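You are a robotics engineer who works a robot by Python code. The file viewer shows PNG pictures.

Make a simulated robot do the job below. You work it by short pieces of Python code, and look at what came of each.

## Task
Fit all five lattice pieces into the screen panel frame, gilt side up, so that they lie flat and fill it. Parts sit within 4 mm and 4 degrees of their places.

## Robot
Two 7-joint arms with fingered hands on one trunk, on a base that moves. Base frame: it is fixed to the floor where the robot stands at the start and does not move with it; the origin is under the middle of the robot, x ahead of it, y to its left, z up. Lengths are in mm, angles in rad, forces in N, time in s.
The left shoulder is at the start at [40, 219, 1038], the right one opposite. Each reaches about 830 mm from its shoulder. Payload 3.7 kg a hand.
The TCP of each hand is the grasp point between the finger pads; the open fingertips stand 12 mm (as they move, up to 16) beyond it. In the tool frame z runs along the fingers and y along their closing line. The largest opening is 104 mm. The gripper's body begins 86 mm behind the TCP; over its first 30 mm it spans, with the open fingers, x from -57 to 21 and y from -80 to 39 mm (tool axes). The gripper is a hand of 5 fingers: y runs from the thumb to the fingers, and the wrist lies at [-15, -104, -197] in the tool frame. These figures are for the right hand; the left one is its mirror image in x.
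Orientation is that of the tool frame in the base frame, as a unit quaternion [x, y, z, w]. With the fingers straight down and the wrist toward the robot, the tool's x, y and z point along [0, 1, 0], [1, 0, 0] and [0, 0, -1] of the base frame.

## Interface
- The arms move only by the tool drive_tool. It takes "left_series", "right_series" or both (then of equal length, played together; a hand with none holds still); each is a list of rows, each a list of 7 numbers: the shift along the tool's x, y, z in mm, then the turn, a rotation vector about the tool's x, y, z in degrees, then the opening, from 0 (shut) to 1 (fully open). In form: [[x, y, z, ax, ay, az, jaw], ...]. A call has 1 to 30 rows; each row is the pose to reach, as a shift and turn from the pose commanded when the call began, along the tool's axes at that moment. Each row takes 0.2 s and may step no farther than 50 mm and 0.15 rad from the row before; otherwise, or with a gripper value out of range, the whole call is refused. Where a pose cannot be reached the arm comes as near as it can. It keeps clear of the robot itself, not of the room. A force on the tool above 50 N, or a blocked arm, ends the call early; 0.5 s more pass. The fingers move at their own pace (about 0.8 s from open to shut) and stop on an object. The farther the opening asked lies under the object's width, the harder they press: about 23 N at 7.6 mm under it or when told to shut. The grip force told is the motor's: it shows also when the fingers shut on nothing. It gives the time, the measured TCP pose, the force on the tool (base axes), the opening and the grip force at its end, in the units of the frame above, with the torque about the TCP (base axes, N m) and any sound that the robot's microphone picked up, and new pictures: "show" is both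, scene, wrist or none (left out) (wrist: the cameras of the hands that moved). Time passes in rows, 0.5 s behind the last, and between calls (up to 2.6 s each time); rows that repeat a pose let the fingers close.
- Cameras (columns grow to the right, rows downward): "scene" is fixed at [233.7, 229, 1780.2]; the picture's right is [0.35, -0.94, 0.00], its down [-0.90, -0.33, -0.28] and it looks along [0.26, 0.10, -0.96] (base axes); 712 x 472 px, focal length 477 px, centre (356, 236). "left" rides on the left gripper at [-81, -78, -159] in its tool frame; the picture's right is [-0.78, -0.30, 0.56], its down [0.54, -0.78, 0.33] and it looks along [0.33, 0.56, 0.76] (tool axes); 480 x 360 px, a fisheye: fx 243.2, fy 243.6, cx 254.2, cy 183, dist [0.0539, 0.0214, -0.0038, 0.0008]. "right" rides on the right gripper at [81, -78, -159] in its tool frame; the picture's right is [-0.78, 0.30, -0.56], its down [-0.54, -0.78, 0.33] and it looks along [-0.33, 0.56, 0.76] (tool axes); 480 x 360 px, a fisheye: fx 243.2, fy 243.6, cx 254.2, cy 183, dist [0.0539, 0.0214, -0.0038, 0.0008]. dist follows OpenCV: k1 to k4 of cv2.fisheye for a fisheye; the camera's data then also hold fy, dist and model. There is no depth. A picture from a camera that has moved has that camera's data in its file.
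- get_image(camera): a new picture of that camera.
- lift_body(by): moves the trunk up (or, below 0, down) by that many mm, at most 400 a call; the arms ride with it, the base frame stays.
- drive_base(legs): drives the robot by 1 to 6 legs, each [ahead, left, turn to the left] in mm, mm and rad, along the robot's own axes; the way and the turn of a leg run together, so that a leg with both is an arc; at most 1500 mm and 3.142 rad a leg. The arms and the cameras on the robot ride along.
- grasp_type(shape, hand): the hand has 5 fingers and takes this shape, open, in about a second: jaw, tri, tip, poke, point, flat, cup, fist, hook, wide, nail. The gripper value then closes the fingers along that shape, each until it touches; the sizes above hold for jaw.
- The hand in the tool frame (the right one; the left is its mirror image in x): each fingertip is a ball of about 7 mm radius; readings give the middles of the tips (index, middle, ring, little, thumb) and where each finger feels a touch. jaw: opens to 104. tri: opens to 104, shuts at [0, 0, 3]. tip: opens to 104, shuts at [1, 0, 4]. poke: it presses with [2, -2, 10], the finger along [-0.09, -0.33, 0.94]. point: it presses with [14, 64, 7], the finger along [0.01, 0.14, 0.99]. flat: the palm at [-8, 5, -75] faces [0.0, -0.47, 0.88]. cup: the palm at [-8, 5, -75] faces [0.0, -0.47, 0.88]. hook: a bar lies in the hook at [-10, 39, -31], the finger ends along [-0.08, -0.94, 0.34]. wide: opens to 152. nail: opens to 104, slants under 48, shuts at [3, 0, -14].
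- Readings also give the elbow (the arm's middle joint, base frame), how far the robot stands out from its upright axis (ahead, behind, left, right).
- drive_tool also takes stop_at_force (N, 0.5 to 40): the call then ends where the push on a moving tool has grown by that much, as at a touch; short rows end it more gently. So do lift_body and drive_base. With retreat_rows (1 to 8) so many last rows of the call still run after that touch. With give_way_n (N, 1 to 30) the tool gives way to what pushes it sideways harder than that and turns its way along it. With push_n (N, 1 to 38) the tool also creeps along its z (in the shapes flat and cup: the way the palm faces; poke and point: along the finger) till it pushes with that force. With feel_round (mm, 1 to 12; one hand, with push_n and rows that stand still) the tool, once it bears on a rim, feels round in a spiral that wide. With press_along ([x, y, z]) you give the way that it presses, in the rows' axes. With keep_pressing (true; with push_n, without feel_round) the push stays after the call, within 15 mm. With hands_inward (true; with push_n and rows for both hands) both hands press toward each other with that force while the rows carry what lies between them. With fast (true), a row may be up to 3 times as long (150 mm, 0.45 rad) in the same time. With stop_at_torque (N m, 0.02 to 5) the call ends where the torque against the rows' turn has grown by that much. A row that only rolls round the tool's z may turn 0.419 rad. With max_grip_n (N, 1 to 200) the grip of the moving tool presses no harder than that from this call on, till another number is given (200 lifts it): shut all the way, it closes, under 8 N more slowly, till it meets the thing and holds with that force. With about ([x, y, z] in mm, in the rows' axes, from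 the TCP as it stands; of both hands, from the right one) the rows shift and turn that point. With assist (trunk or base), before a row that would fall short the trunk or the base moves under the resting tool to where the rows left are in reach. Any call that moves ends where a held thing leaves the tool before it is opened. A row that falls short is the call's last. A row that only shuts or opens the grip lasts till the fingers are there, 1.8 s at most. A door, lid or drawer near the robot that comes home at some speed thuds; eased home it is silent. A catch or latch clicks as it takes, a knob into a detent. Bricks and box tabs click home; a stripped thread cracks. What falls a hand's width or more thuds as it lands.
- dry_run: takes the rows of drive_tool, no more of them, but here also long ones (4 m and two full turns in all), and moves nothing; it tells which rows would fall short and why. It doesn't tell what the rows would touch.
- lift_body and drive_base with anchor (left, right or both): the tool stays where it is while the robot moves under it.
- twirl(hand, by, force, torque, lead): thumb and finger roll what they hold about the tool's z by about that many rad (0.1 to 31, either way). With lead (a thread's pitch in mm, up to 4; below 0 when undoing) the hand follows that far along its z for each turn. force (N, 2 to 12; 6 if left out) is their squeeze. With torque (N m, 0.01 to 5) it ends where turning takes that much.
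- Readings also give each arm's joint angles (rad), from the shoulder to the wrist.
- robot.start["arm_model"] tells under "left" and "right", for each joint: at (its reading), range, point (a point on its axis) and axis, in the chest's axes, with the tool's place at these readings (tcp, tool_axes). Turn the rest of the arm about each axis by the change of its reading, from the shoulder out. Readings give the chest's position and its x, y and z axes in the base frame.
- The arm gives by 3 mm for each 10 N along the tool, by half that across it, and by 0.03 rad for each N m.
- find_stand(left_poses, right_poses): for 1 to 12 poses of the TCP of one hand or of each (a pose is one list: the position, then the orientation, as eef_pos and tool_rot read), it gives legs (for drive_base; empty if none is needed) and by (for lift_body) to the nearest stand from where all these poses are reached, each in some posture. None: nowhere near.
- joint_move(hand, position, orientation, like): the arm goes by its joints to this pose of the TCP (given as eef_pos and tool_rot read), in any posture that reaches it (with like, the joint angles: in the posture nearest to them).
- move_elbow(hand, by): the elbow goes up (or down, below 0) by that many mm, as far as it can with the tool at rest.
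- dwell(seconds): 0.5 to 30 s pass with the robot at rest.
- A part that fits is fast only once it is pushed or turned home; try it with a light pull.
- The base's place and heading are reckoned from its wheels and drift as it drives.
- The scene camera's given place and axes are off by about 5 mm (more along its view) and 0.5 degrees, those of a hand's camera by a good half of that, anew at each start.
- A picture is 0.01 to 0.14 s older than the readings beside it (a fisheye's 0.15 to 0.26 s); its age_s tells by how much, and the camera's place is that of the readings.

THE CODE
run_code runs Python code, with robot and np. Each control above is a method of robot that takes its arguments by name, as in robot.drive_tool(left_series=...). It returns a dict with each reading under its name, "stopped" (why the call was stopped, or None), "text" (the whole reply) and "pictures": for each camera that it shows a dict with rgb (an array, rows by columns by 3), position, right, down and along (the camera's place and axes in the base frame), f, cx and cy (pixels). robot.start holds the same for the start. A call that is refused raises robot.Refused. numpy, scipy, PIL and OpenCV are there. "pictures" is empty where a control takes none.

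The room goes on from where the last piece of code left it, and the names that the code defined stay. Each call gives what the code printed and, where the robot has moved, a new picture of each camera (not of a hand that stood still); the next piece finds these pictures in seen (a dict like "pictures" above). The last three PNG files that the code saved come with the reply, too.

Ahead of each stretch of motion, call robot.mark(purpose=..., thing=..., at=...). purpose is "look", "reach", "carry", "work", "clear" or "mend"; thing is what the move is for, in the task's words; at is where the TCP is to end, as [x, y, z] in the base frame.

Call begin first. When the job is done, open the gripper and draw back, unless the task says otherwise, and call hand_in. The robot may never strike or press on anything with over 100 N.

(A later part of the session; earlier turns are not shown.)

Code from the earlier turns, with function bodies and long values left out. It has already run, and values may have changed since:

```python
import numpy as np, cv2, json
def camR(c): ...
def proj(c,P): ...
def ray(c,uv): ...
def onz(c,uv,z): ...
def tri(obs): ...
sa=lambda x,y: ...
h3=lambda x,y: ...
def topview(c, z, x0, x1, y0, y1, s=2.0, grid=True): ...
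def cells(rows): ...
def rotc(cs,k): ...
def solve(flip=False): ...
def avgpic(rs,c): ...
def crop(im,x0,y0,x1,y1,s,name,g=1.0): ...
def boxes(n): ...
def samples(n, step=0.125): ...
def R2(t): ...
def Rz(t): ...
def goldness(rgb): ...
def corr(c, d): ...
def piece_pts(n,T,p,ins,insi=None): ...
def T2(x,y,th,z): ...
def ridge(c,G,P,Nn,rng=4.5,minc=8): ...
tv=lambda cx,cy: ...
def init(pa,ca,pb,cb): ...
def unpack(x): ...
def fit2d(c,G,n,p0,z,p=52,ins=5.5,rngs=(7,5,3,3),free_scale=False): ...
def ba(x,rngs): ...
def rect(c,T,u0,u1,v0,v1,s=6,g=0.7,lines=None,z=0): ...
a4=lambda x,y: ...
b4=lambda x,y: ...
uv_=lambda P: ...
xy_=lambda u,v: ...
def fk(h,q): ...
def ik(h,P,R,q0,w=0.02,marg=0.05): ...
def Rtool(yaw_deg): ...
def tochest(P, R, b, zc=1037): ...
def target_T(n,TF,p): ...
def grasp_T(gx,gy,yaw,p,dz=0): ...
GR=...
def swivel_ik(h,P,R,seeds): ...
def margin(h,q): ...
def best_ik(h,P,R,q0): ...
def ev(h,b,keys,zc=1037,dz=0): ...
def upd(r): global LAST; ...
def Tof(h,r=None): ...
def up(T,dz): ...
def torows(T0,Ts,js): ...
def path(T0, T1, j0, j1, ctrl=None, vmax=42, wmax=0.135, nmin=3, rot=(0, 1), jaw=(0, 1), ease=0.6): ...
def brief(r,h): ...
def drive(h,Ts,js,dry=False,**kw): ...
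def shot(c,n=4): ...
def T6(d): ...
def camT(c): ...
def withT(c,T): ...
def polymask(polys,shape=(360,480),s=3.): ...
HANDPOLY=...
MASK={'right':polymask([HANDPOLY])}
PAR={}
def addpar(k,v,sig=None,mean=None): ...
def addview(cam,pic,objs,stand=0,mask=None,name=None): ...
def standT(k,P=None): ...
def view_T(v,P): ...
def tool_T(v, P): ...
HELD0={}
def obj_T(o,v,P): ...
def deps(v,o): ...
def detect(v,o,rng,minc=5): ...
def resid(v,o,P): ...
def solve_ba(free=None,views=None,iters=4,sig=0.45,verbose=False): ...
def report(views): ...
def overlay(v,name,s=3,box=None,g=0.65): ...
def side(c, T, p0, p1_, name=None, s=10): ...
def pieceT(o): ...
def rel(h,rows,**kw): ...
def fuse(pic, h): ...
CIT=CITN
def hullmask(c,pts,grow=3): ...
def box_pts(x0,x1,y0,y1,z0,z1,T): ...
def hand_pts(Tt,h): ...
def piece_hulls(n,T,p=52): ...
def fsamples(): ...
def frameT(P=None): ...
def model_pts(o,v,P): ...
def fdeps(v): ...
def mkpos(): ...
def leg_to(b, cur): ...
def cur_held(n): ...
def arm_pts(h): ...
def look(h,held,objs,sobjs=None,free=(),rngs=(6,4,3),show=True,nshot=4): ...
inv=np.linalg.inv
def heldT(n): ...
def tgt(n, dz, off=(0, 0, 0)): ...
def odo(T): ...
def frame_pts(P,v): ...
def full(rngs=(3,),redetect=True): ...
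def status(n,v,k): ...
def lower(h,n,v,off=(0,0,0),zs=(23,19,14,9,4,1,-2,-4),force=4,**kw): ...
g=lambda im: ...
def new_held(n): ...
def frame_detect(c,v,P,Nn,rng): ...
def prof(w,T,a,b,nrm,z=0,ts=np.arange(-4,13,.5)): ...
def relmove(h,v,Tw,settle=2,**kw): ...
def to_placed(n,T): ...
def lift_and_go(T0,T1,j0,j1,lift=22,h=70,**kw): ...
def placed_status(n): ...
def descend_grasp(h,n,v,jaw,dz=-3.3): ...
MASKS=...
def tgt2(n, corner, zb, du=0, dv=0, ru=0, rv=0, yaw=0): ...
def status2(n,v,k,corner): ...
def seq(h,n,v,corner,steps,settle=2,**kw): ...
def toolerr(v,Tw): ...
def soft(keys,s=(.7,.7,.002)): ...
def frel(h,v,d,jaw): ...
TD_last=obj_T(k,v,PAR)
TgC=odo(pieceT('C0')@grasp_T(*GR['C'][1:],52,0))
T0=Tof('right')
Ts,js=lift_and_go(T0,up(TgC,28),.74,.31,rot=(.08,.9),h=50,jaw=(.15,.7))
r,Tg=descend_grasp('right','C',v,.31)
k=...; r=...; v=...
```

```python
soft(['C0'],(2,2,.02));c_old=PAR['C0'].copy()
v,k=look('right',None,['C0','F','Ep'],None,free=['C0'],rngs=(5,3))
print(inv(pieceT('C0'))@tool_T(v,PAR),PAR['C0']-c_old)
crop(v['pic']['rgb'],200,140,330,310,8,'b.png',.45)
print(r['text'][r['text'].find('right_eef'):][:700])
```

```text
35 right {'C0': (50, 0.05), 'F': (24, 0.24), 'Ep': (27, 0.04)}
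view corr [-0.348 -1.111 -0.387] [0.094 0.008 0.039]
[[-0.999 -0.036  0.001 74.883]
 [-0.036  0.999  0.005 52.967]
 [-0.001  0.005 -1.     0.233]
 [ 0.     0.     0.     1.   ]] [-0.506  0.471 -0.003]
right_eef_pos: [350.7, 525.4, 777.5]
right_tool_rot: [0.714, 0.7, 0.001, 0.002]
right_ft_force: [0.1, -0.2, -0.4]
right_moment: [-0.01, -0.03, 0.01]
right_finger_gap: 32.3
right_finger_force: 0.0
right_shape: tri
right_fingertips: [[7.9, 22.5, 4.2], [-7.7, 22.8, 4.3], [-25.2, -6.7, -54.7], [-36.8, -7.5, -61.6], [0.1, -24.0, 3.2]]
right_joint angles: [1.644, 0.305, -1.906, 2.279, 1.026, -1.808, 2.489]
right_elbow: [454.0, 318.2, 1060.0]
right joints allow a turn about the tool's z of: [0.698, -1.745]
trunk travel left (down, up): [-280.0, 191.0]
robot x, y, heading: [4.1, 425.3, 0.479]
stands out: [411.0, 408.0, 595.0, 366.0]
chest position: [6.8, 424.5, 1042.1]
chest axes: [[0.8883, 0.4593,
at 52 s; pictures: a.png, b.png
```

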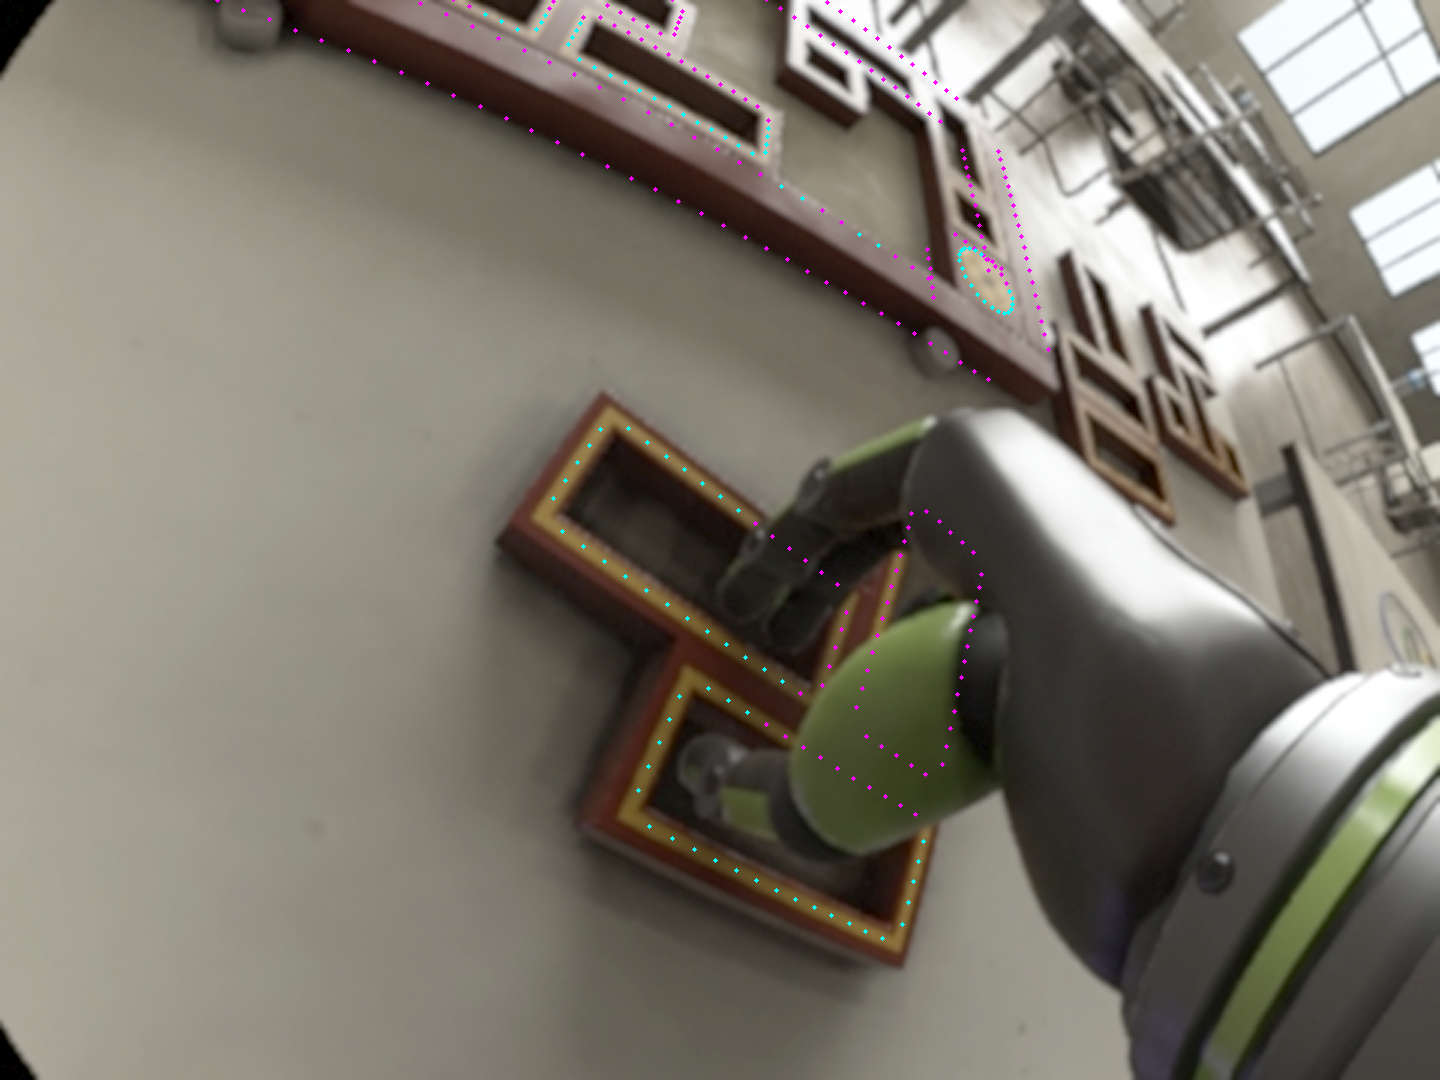

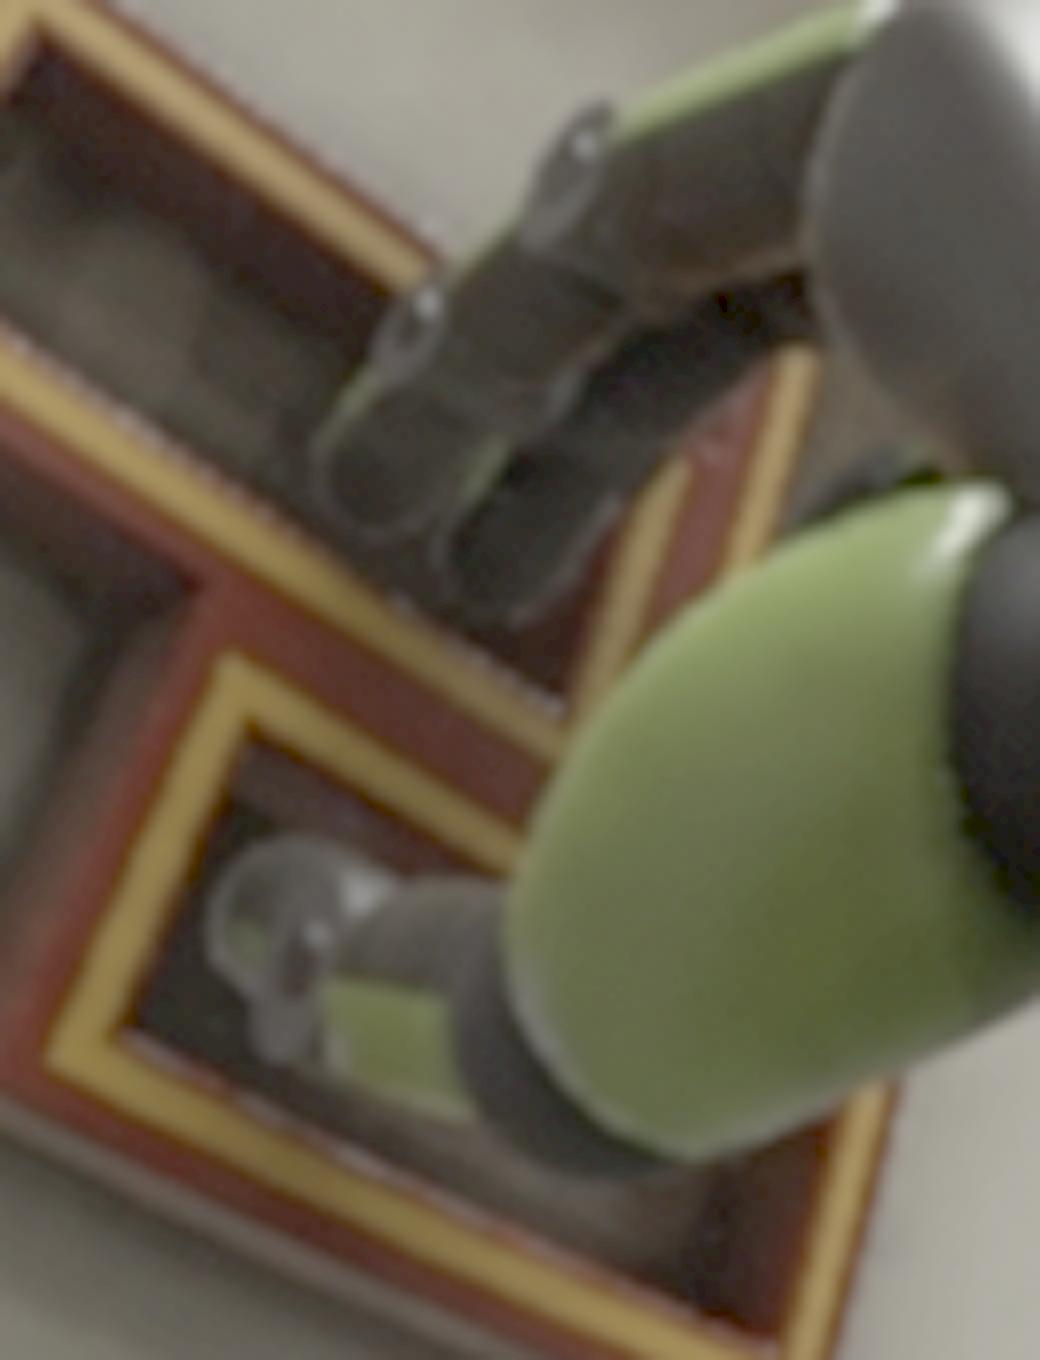

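```python
ct=withT(v['pic'],CIT['right']@T6(PAR['cam:right']))
def onx(px,xx):
    d=ray(ct,[(200+px[0]/8-.44,140+px[1]/8-.44)])[0];p_=np.array(ct['position']);return p_+d*(xx-p_[0])/d[0]
for nm,px,xx in [('idx tip',(378,470),8),('idx DIP side',(410,335),15),('idx back near tip',(335,410),10),('idx back DIP',(385,315),10),('idx back mid',(490,245),10),('idx PIP side',(565,175),16),('thumb tip',(270,905),0),('thumb IP',(300,990),8),('thumb back',(275,1060),2)]:
    print(nm,onx(px,xx))
```

```text
idx tip [ 8.    25.035  6.527]
idx DIP side [15.    33.799 -4.785]
idx back near tip [10.    36.883 19.725]
idx back DIP [10.    49.581 16.405]
idx back mid [10.    50.081 -4.549]
idx PIP side [ 16.     42.707 -28.583]
thumb tip [  0.    -21.465  11.215]
thumb IP [  8.    -36.275 -17.073]
thumb back [  2.    -39.538  -5.197]
at 52 s; pictures: none, as the robot has not moved
```

```python
T0=tool_T(v,PAR);Tg=pieceT('C0')@grasp_T(1.43,0.995,2,PAR['geo'][0],0)
r=upd(robot.drive_tool(right_series=torows(T0,[up(Tg,0),up(Tg,-1.3),up(Tg,-2.8)],[.24,.235,.235]),stop_at_force=5));brief(r,'right')
if r['stopped'] is None:
    r=rel('right',[[0,0,0,0,0,0,0]],max_grip_n=16)
    T=Tof('right')
    robot.mark(purpose='carry',thing='lattice piece (C)',at=[float(T[0,3]),float(T[1,3]),float(T[2,3]+42)])
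    r=rel('right',[[0,0,-z,0,0,0,0] for z in (4,14,28,38,42,42)])
    HELD0['Ch']=inv(up(Tg,-2.8))@pieceT('C0');addpar('Ch',np.zeros(6),[10,10,10,.2,.2,.2])
    MASK['right']=MASKS['narrow']
    v,k=look('right','C',['F','Ep'],['F','Ep','Dp'],rngs=(8,6,4,3))
    print(inv(heldT('C')))
```

```text
t 53.4 stopped None | pos [350.3 527.2 774.1] rot [-0.24  0.41 -0.97] F [0.8, -0.4, 1.2] M [0.0, 0.01, -0.02] gap 23.5 grip 1.9
   q [1.637, 0.304, -1.906, 2.271, 1.026, -1.803, 2.485] elbow [453.4, 314.6, 1058.9] chest [6.7, 424.4, 1042.1] tips [[8.4, 18.0, 3.9], [-8.2, 17.6, 3.6], [-24.7, -6.8, -60.1], [-35.9, -7.4, -66.0], [0.0, -15.8, 1.9]]
    right_touch [[8.3, 11.4, 2.9], [-7.9, 11.6, 3.3], None, None, [0.1, -9.3, 2.1]]
    right joints allow a turn about the tool's z of [0.698, -1.745]
t 54.3 stopped None | pos [349.8 525.6 772.8] rot [-0.32  0.32 -0.97] F [0.2, 0.4, 0.9] M [-0.04, 0.01, 0.0] gap 20.7 grip 16.5
   q [1.635, 0.302, -1.908, 2.272, 1.025, -1.803, 2.487] elbow [450.4, 320.6, 1054.9] chest [6.8, 424.6, 1042.1] tips [[7.6, 17.0, 2.6], [-9.0, 15.3, 2.9], [-25.1, -4.2, -64.2], [-36.9, -5.1, -70.0], [0.8, -14.7, 2.3]]
    left_mean force [-0.3, 0.22, -0.16]
    right_mean force [0.17, 0.14, 0.19]
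    right_touch [[9.2, 11.7, 3.1], [-8.7, 10.6, 3.2], None, None, [0.0, -9.5, 2.0]]
    right joints allow a turn about the tool's z of [0.698, -1.745]
t 55.8 stopped None | pos [350.2 527.5 814.5] rot [-0.32  0.32 -0.97] F [-0.7, 0.4, -1.7] M [0.03, 0.02, 0.0] gap 20.1 grip 16.5
   q [1.798, 0.3, -1.88, 2.295, 1.185, -1.758, 2.482] elbow [447.9, 317.0, 1107.2] chest [6.7, 424.6, 1042.0] tips [[7.6, 17.0, 2.6], [-9.1, 15.8, 4.0], [-24.5, -4.3, -64.7], [-36.9, -5.1, -70.0], [0.8, -14.7, 2.3]]
    right_touch [[9.2, 11.8, 3.2], [-9.0, 10.7, 4.6], None, None, [1.3, -9.3, 2.0]]
    right joints allow a turn about the tool's z of [0.698, -1.571]
36 right {'Ch13': (43, 0.03), 'F': (30, 0.15), 'Ep': (59, 0.03)}
37 scene {'F': (109, 0.13), 'Ep': (112, 0.04), 'Dp': (112, 0.03)}
held change [-1.297  2.84   6.057] [-1.062  3.701 -1.347]
view corr [ 0.546 -0.325 -0.508] [0.045 0.007 0.036]
[[-0.996 -0.059  0.064 74.676]
 [-0.058  0.998  0.019 50.639]
 [-0.065  0.015 -0.998 -3.084]
 [ 0.     0.     0.     1.   ]]
at 56 s; pictures: scene, right, a.png, b.png
```

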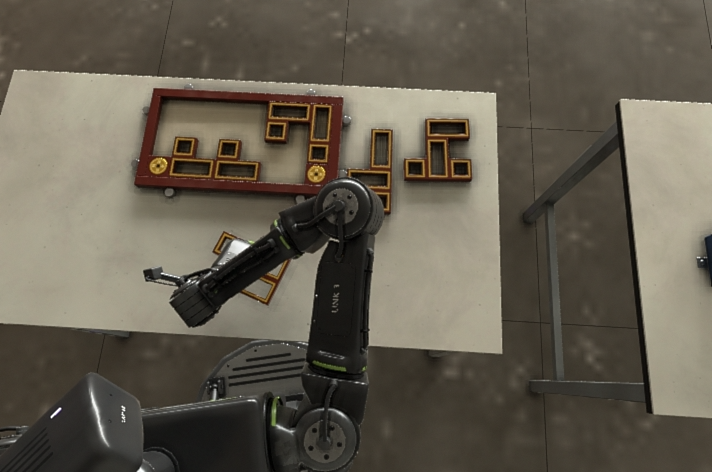

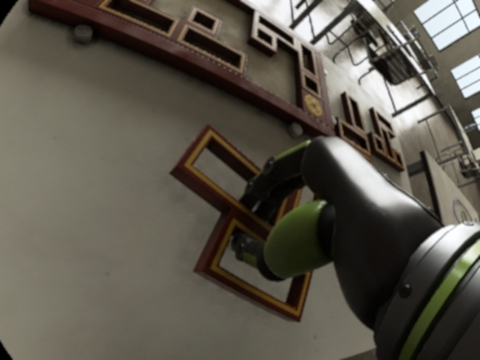

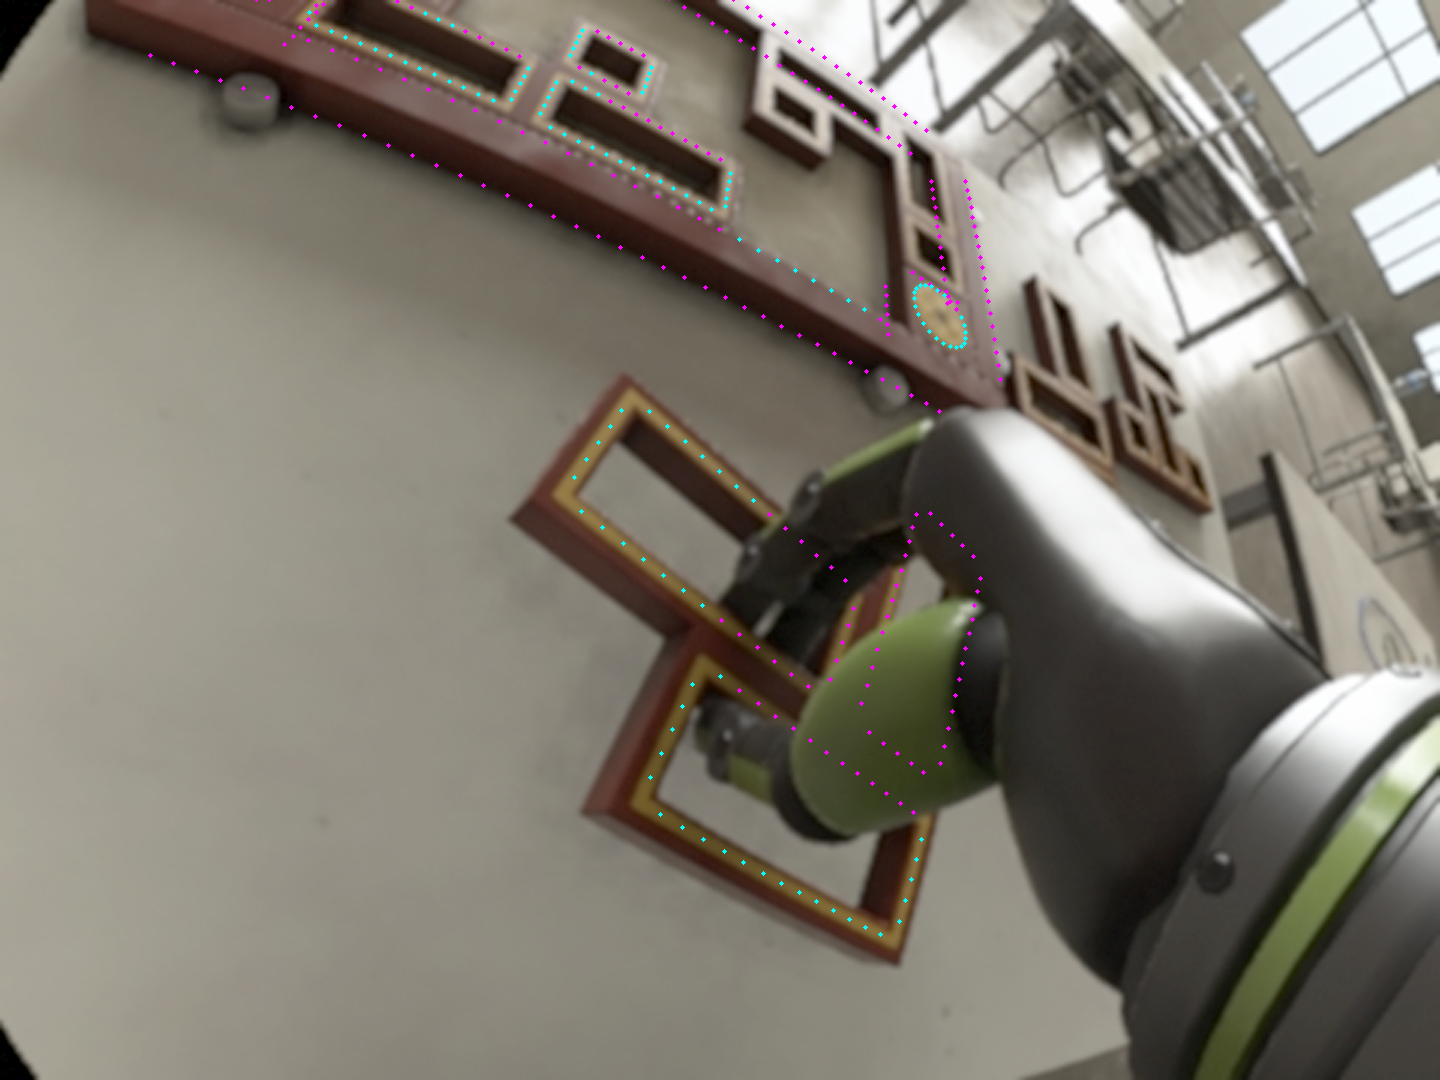

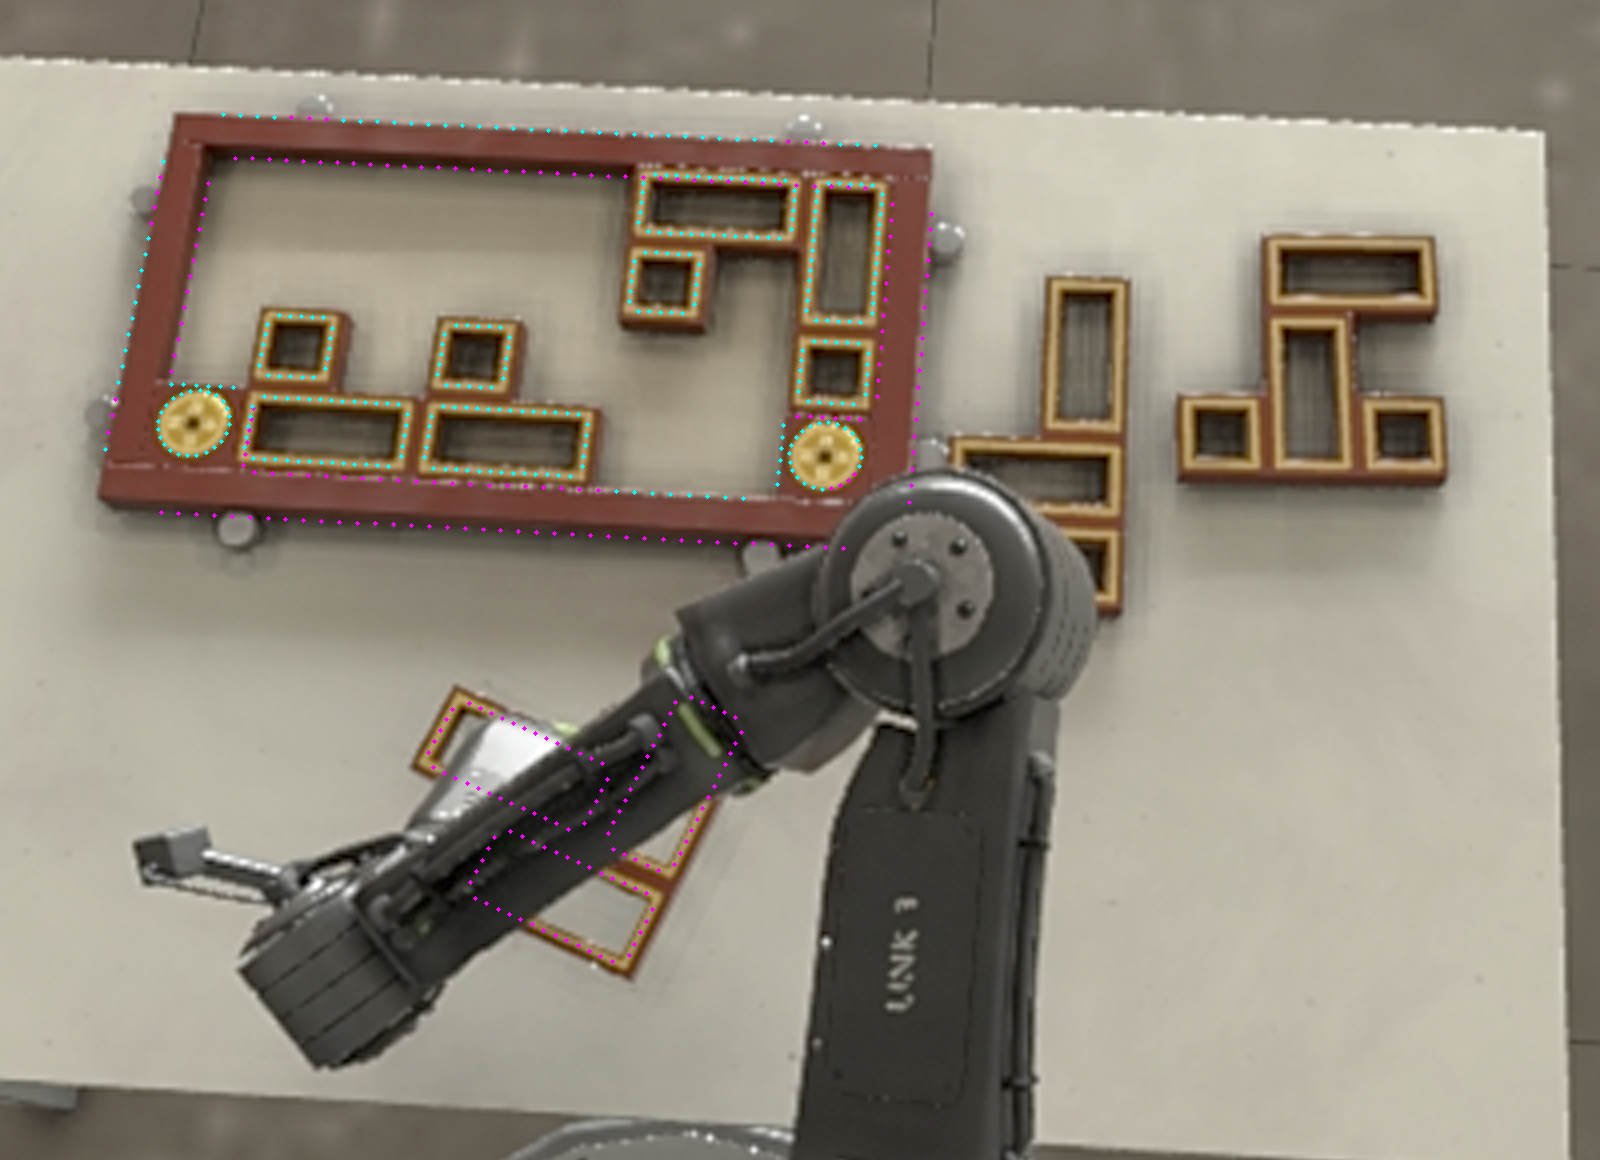

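```python
Th=odo(tgt2('C',(7,0),10,-3,3,3,5,-.4)@inv(heldT('C')));T0=Tof('right')
Ts,js=path(T0,Th,0,0,ctrl=[T0[:3,3]+[0,0,15]+.2*(Th-T0)[:3,3],Th[:3,3]+[0,0,35]],rot=(0,.9));Ts+=[Th]*2;js+=[0,0]
r=drive('right',Ts+[odo(tgt2('C',(7,0),-15,2,-2)@inv(heldT('C')))],js+[0],dry=True)
if 'every row is in reach' in r['text']:
    robot.mark(purpose='carry',thing='lattice piece (C) to its place in the frame',at=[float(a) for a in odo(tgt2('C',(7,0),-14)@inv(heldT('C')))[:3,3]])
    r=drive('right',Ts,js)
    v,k=look('right','C',['F','Ep','Dp'],['F','Ep','Dp'],rngs=(8,6,4,3));status2('C',v,k,(7,0))
```

```text
11 rows: every row is in reach
right fingertips at the last pose, as now bent (base frame): [[618.0, 588.0, 775.0], [623.0, 571.0, 775.0], [607.0, 553.0, 845.0], [609.0, 542.0, 850.0], [591.0, 571.0, 776.0]]
t 58.0 stopped None | pos [609.8 577.9 812. ] rot [ 1.79 -4.07 18.89] F [0.2, 0.1, -0.2] M [-0.03, 0.03, -0.02] gap 20.5 grip 15.9
   q [1.749, 0.545, -1.965, 1.604, 0.962, -1.056, 1.475] elbow [458.2, 243.9, 1085.1] chest [7.6, 424.5, 1043.7] tips [[9.0, 17.3, 4.0], [-8.4, 16.0, 3.7], [-24.5, -4.3, -64.7], [-36.9, -5.1, -70.0], [0.8, -14.7, 2.3]]
    left_mean force [0.3, -0.09, 0.3]
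    right_mean force [0.2, 0.08, -1.01]
    right_touch [[9.7, 12.5, 3.1], [-7.6, 12.2, 3.1], None, None, [1.3, -8.2, 2.5]]
    right joints allow a turn about the tool's z of [1.745, -0.698]
38 right {'Ch14': (43, 0.03), 'F': (57, 0.29), 'Ep': (103, 0.05), 'Dp': (16, 0.18)}
39 scene {'Ch14': (16, 0.09), 'F': (75, 0.11), 'Ep': (26, 0.03), 'Dp': (52, 0.04)}
held change [-0.366 -0.22   0.799] [-0.963 -0.311  0.173]
view corr [ 0.382 -0.918  0.219] [-0.199 -0.158 -0.317]
C corner du,dv,zb [ 0.11  6.31 12.69] ru,rv,yaw [ 1.95  4.46 -0.02]
at 58 s; pictures: scene, right, a.png, b.png
```

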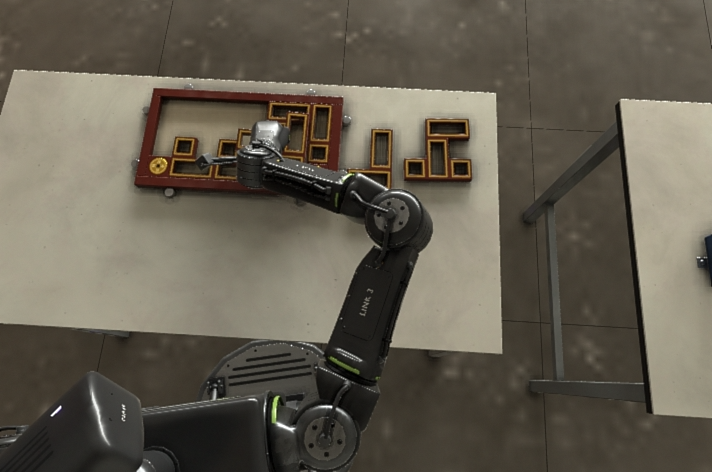

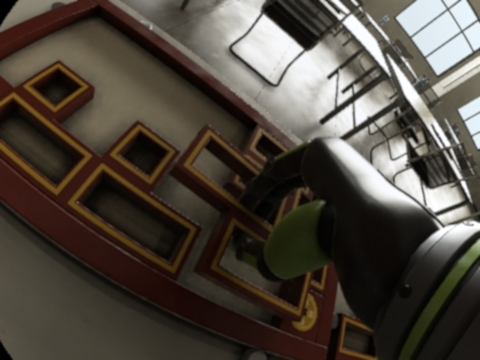

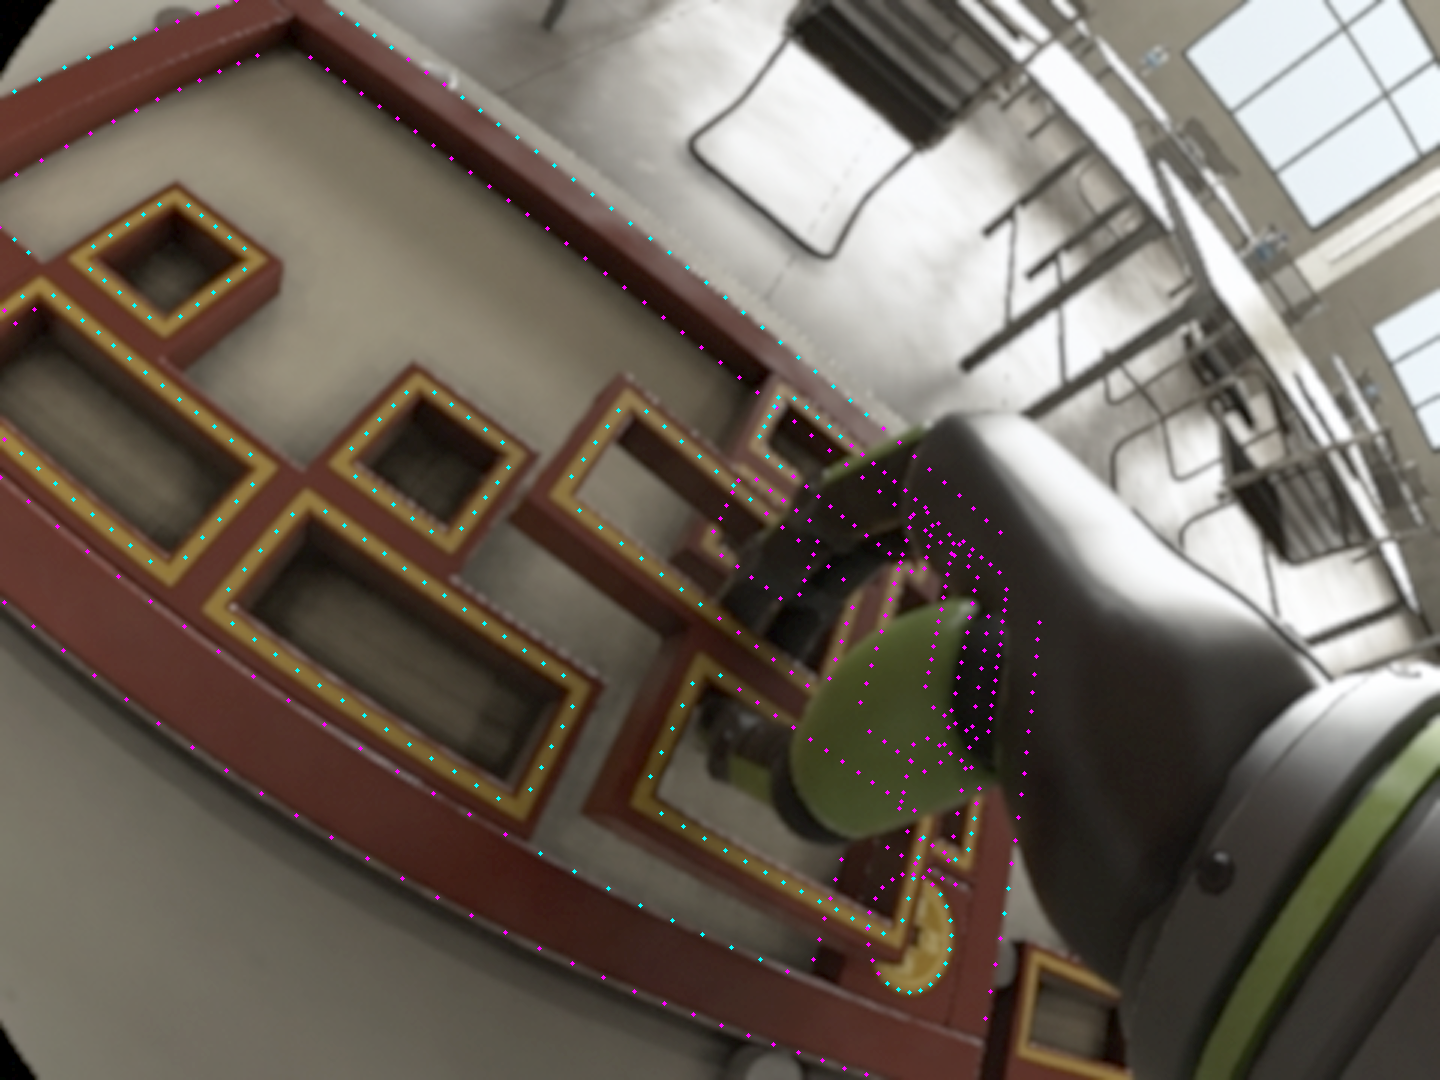

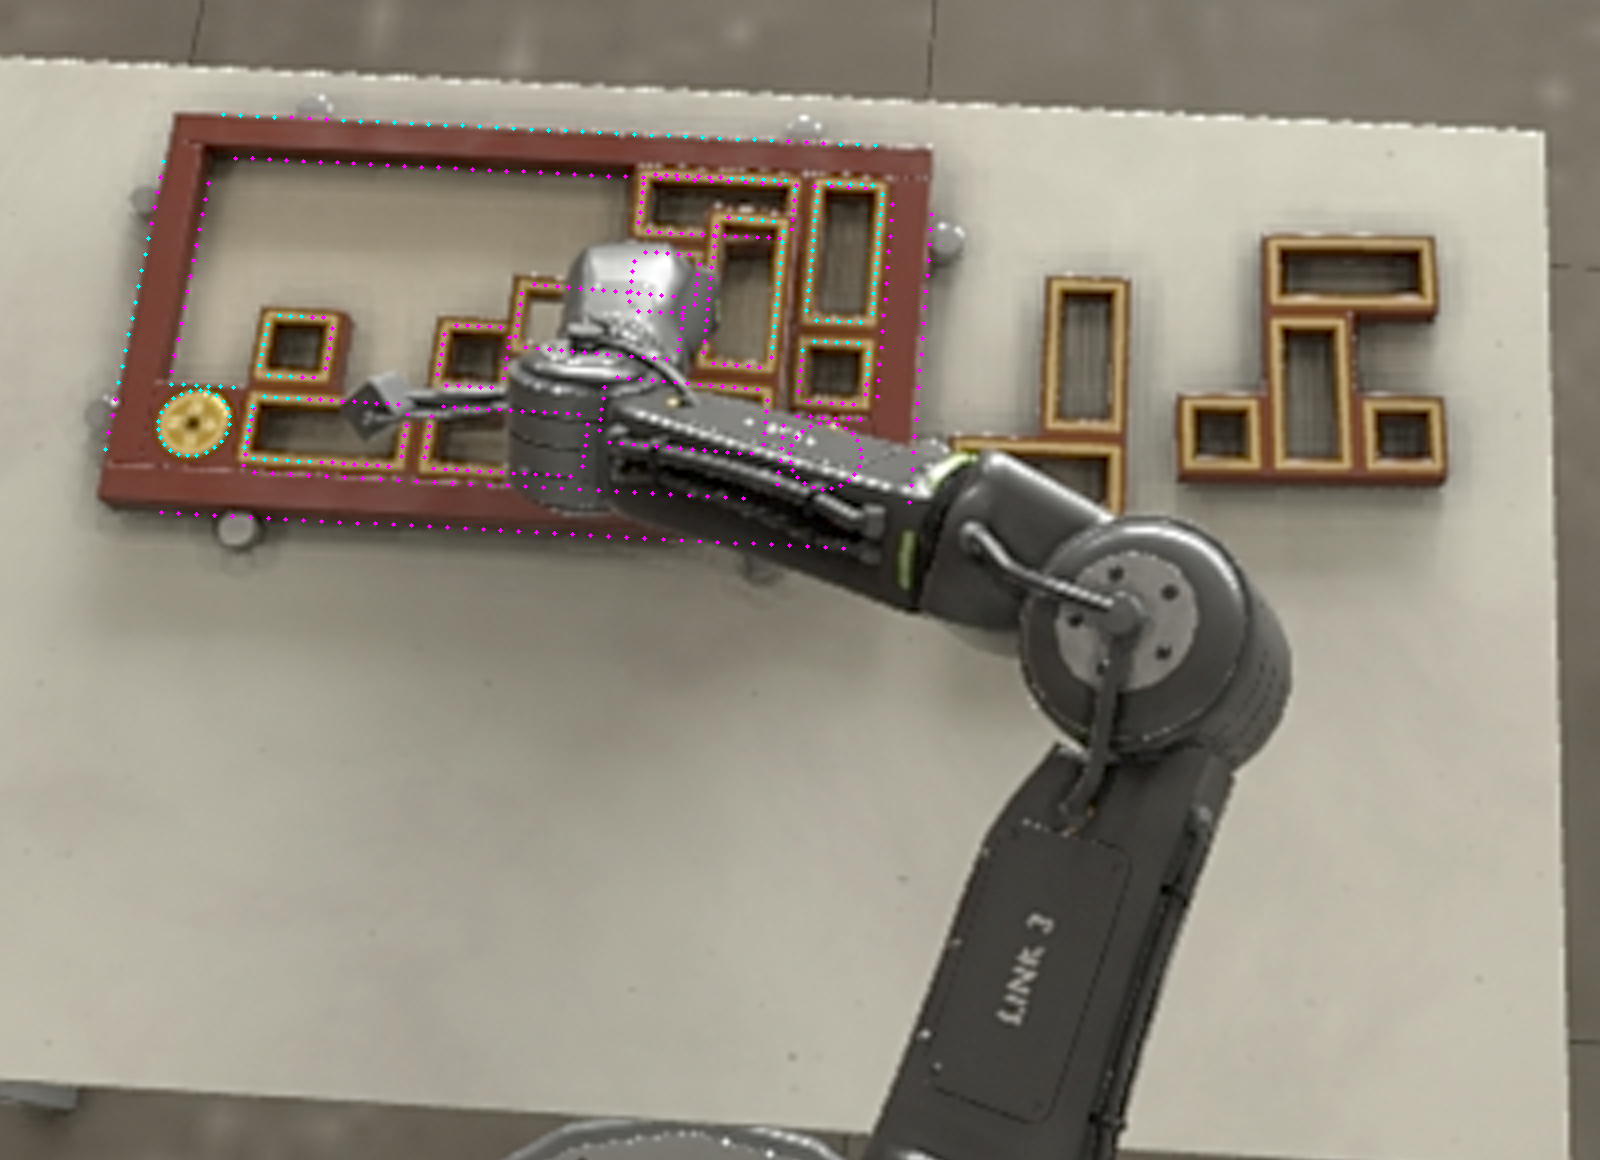

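```python
r,Tw=seq('right','C',v,(7,0),[(8,-2.5,4,2.7,5,-.4),(3,-3,3,3,5.3,-.4),(-1.5,-3,2.5,3,5.3,-.4),(-4,-2.5,2,3,5.3,-.4),(-4,0,0,3,5.3,-.4),(-4,2,-1.2,3,5.3,-.4)],stop_at_force=6)
v,k=look('right','C',['F','Ep','Dp'],['F','Ep','Dp'],rngs=(6,4,3));status2('C',v,k,(7,0));toolerr(v,Tw)
```

```text
t 59.7 stopped None | pos [601.  576.7 798.3] rot [ 3.1  -4.73 18.66] F [0.7, 1.7, -0.9] M [0.02, -0.02, 0.02] gap 20.5 grip 16.1
   q [1.745, 0.56, -1.998, 1.653, 0.904, -1.037, 1.559] elbow [459.5, 237.9, 1079.0] chest [8.2, 426.1, 1040.3] tips [[9.0, 17.3, 4.0], [-8.4, 16.0, 3.7], [-24.5, -4.3, -64.7], [-36.9, -5.1, -70.0], [0.8, -14.7, 2.3]]
    left_mean force [-0.28, 0.36, 0.13]
    right_mean force [0.22, 1.1, -0.49]
    right_touch [[9.3, 11.1, 3.4], [-7.7, 11.6, 2.5], None, None, [1.1, -8.7, 1.6]]
    right joints allow a turn about the tool's z of [1.92, -0.698]
40 right {'Ch15': (43, 0.02), 'F': (45, 0.39), 'Ep': (105, 0.05), 'Dp': (20, 0.15)}
41 scene {'Ch15': (16, 0.02), 'F': (75, 0.11), 'Ep': (35, 0.04), 'Dp': (62, 0.04)}
held change [ 0.408 -0.344 -0.359] [ 0.043 -0.14   0.434]
view corr [ 1.164 -0.745  0.897] [-0.019 -0.03  -0.169]
C corner du,dv,zb [ 0.04 -1.54 -3.82] ru,rv,yaw [3.02 5.7  0.09]
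tool err [-2.26 -1.28  0.87] [-0.02  0.54  0.08]
at 60 s; pictures: scene, right, a.png, b.png
```

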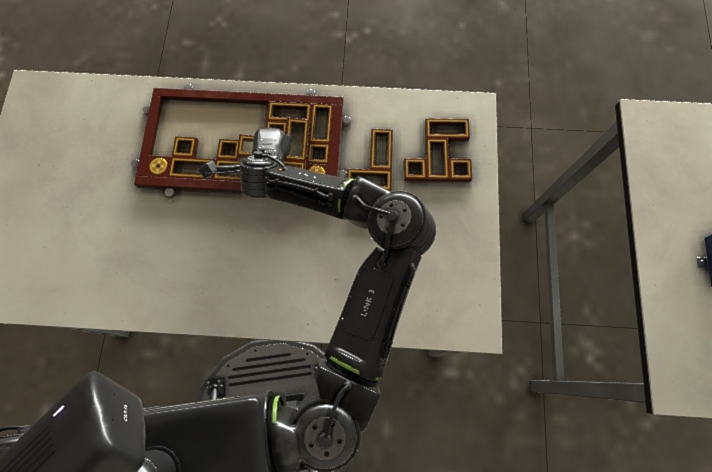

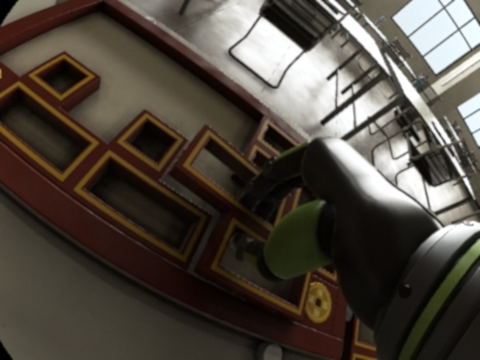

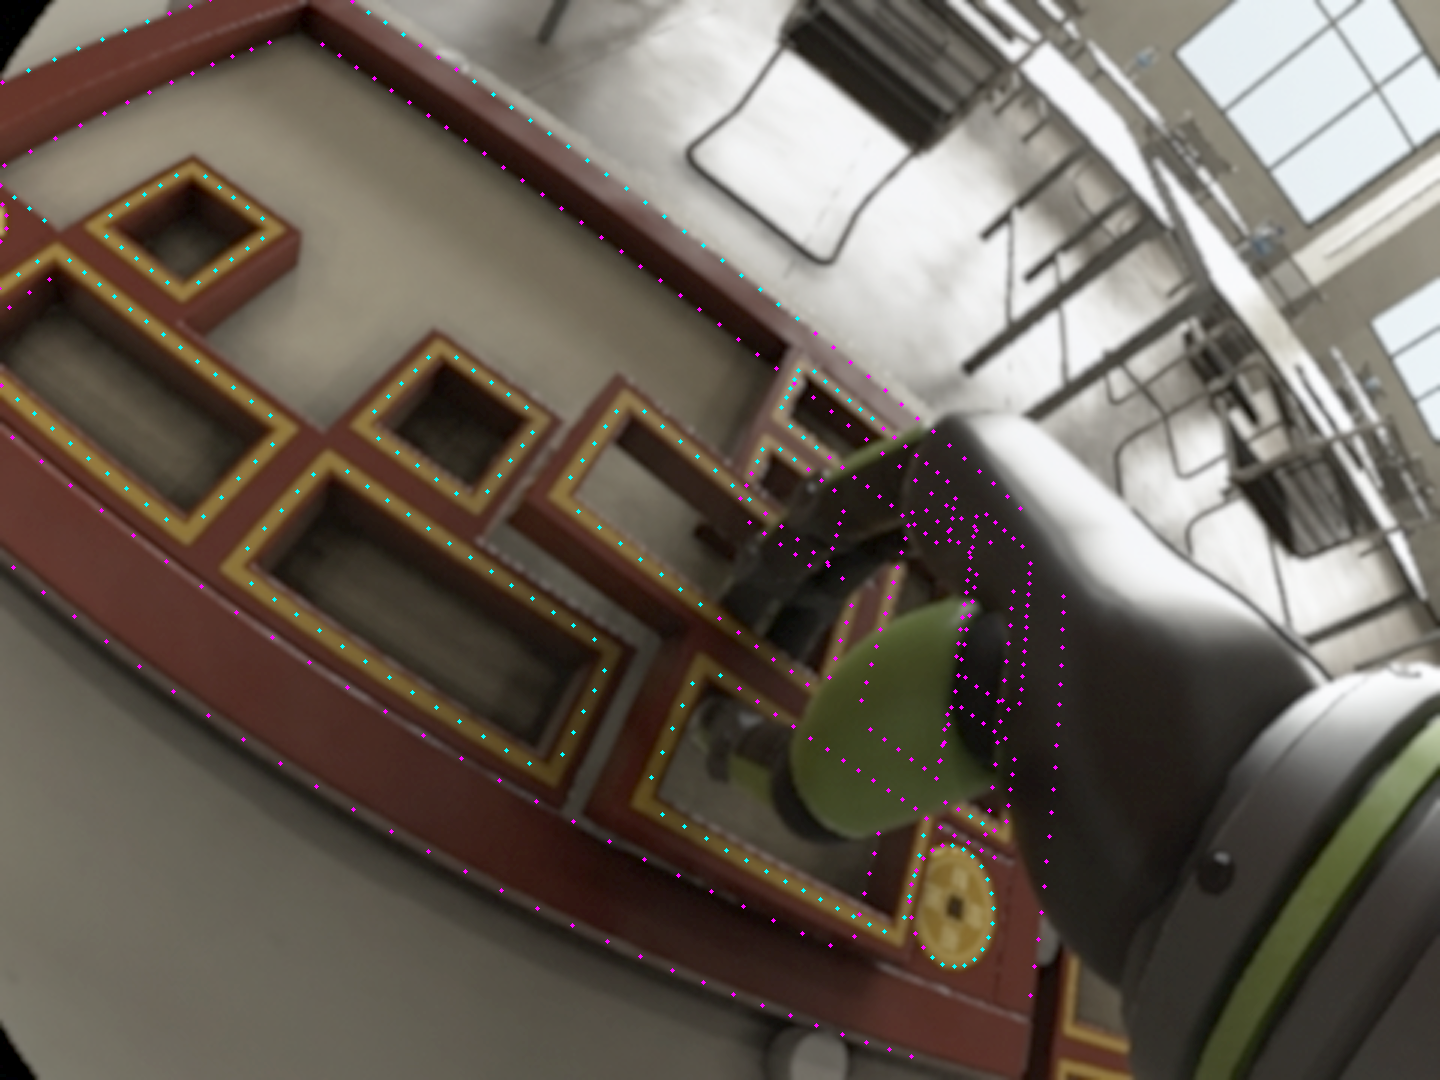

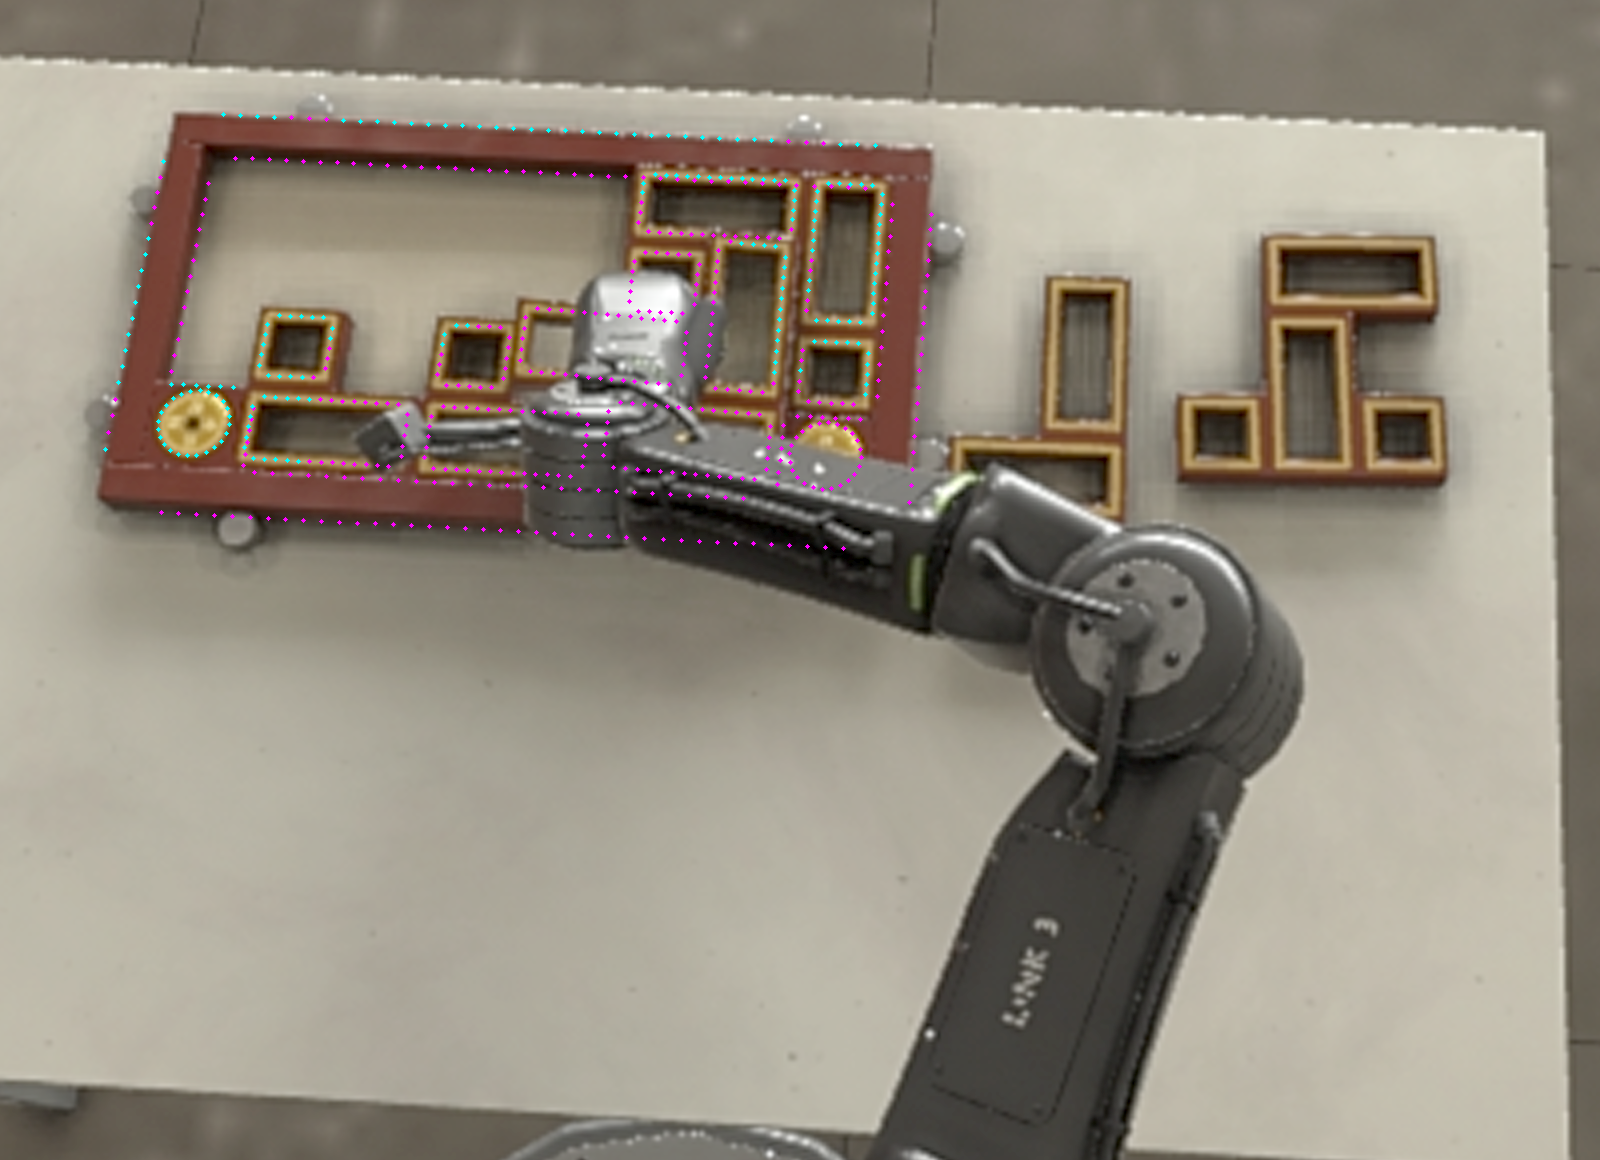

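```python
r,Tw=seq('right','C',v,(7,0),[(-3.5,.4,-1.2,2.4,4.8,-.3),(-3,.7,-.9,1.8,3.6,-.4),(-3,.8,-.8,1.1,2.4,-.4),(-3,.9,-.8,.5,1.2,-.4),(-3.5,.9,-.8,.1,.3,-.3)],stop_at_force=3.5)
v,k=look('right','C',['F','Ep','Dp'],['F','Ep','Dp'],rngs=(6,4,3));status2('C',v,k,(7,0));toolerr(v,Tw)
```

```text
t 61.3 stopped None | pos [604.2 575.7 788.9] rot [-2.77 -2.44 18.48] F [-0.8, 3.5, -0.4] M [0.02, -0.02, 0.06] gap 21.1 grip 16.2
   q [1.742, 0.485, -2.007, 1.564, 0.998, -1.093, 1.461] elbow [457.8, 261.5, 1081.5] chest [7.9, 426.5, 1040.3] tips [[9.0, 17.3, 4.0], [-8.4, 16.0, 3.7], [-24.5, -4.3, -64.7], [-36.9, -5.1, -70.0], [0.8, -14.7, 2.3]]
    left_mean force [-0.48, 0.35, -0.22]
    right_mean force [-0.23, 3.14, -0.48]
    right_touch [[9.0, 11.9, 3.6], [-7.7, 12.0, 3.1], None, None, [1.0, -9.1, 2.1]]
    right joints allow a turn about the tool's z of [1.745, -2.094]
42 right {'Ch16': (42, 0.03), 'F': (25, 0.45), 'Ep': (102, 0.04), 'Dp': (24, 0.08)}
43 scene {'Ch16': (15, 0.05), 'F': (75, 0.11), 'Ep': (26, 0.04), 'Dp': (59, 0.03)}
held change [-0.42   0.008 -1.765] [ 0.597 -1.025 -0.118]
view corr [ 0.159 -0.763 -1.04 ] [ 0.036 -0.106 -0.109]
C corner du,dv,zb [ 0.39 -1.63 -1.75] ru,rv,yaw [ 0.64 -0.8  -0.37]
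tool err [-0.42 -0.73  0.58] [-0.06 -0.07  0.05]
at 61 s; pictures: scene, right, a.png, b.png
```

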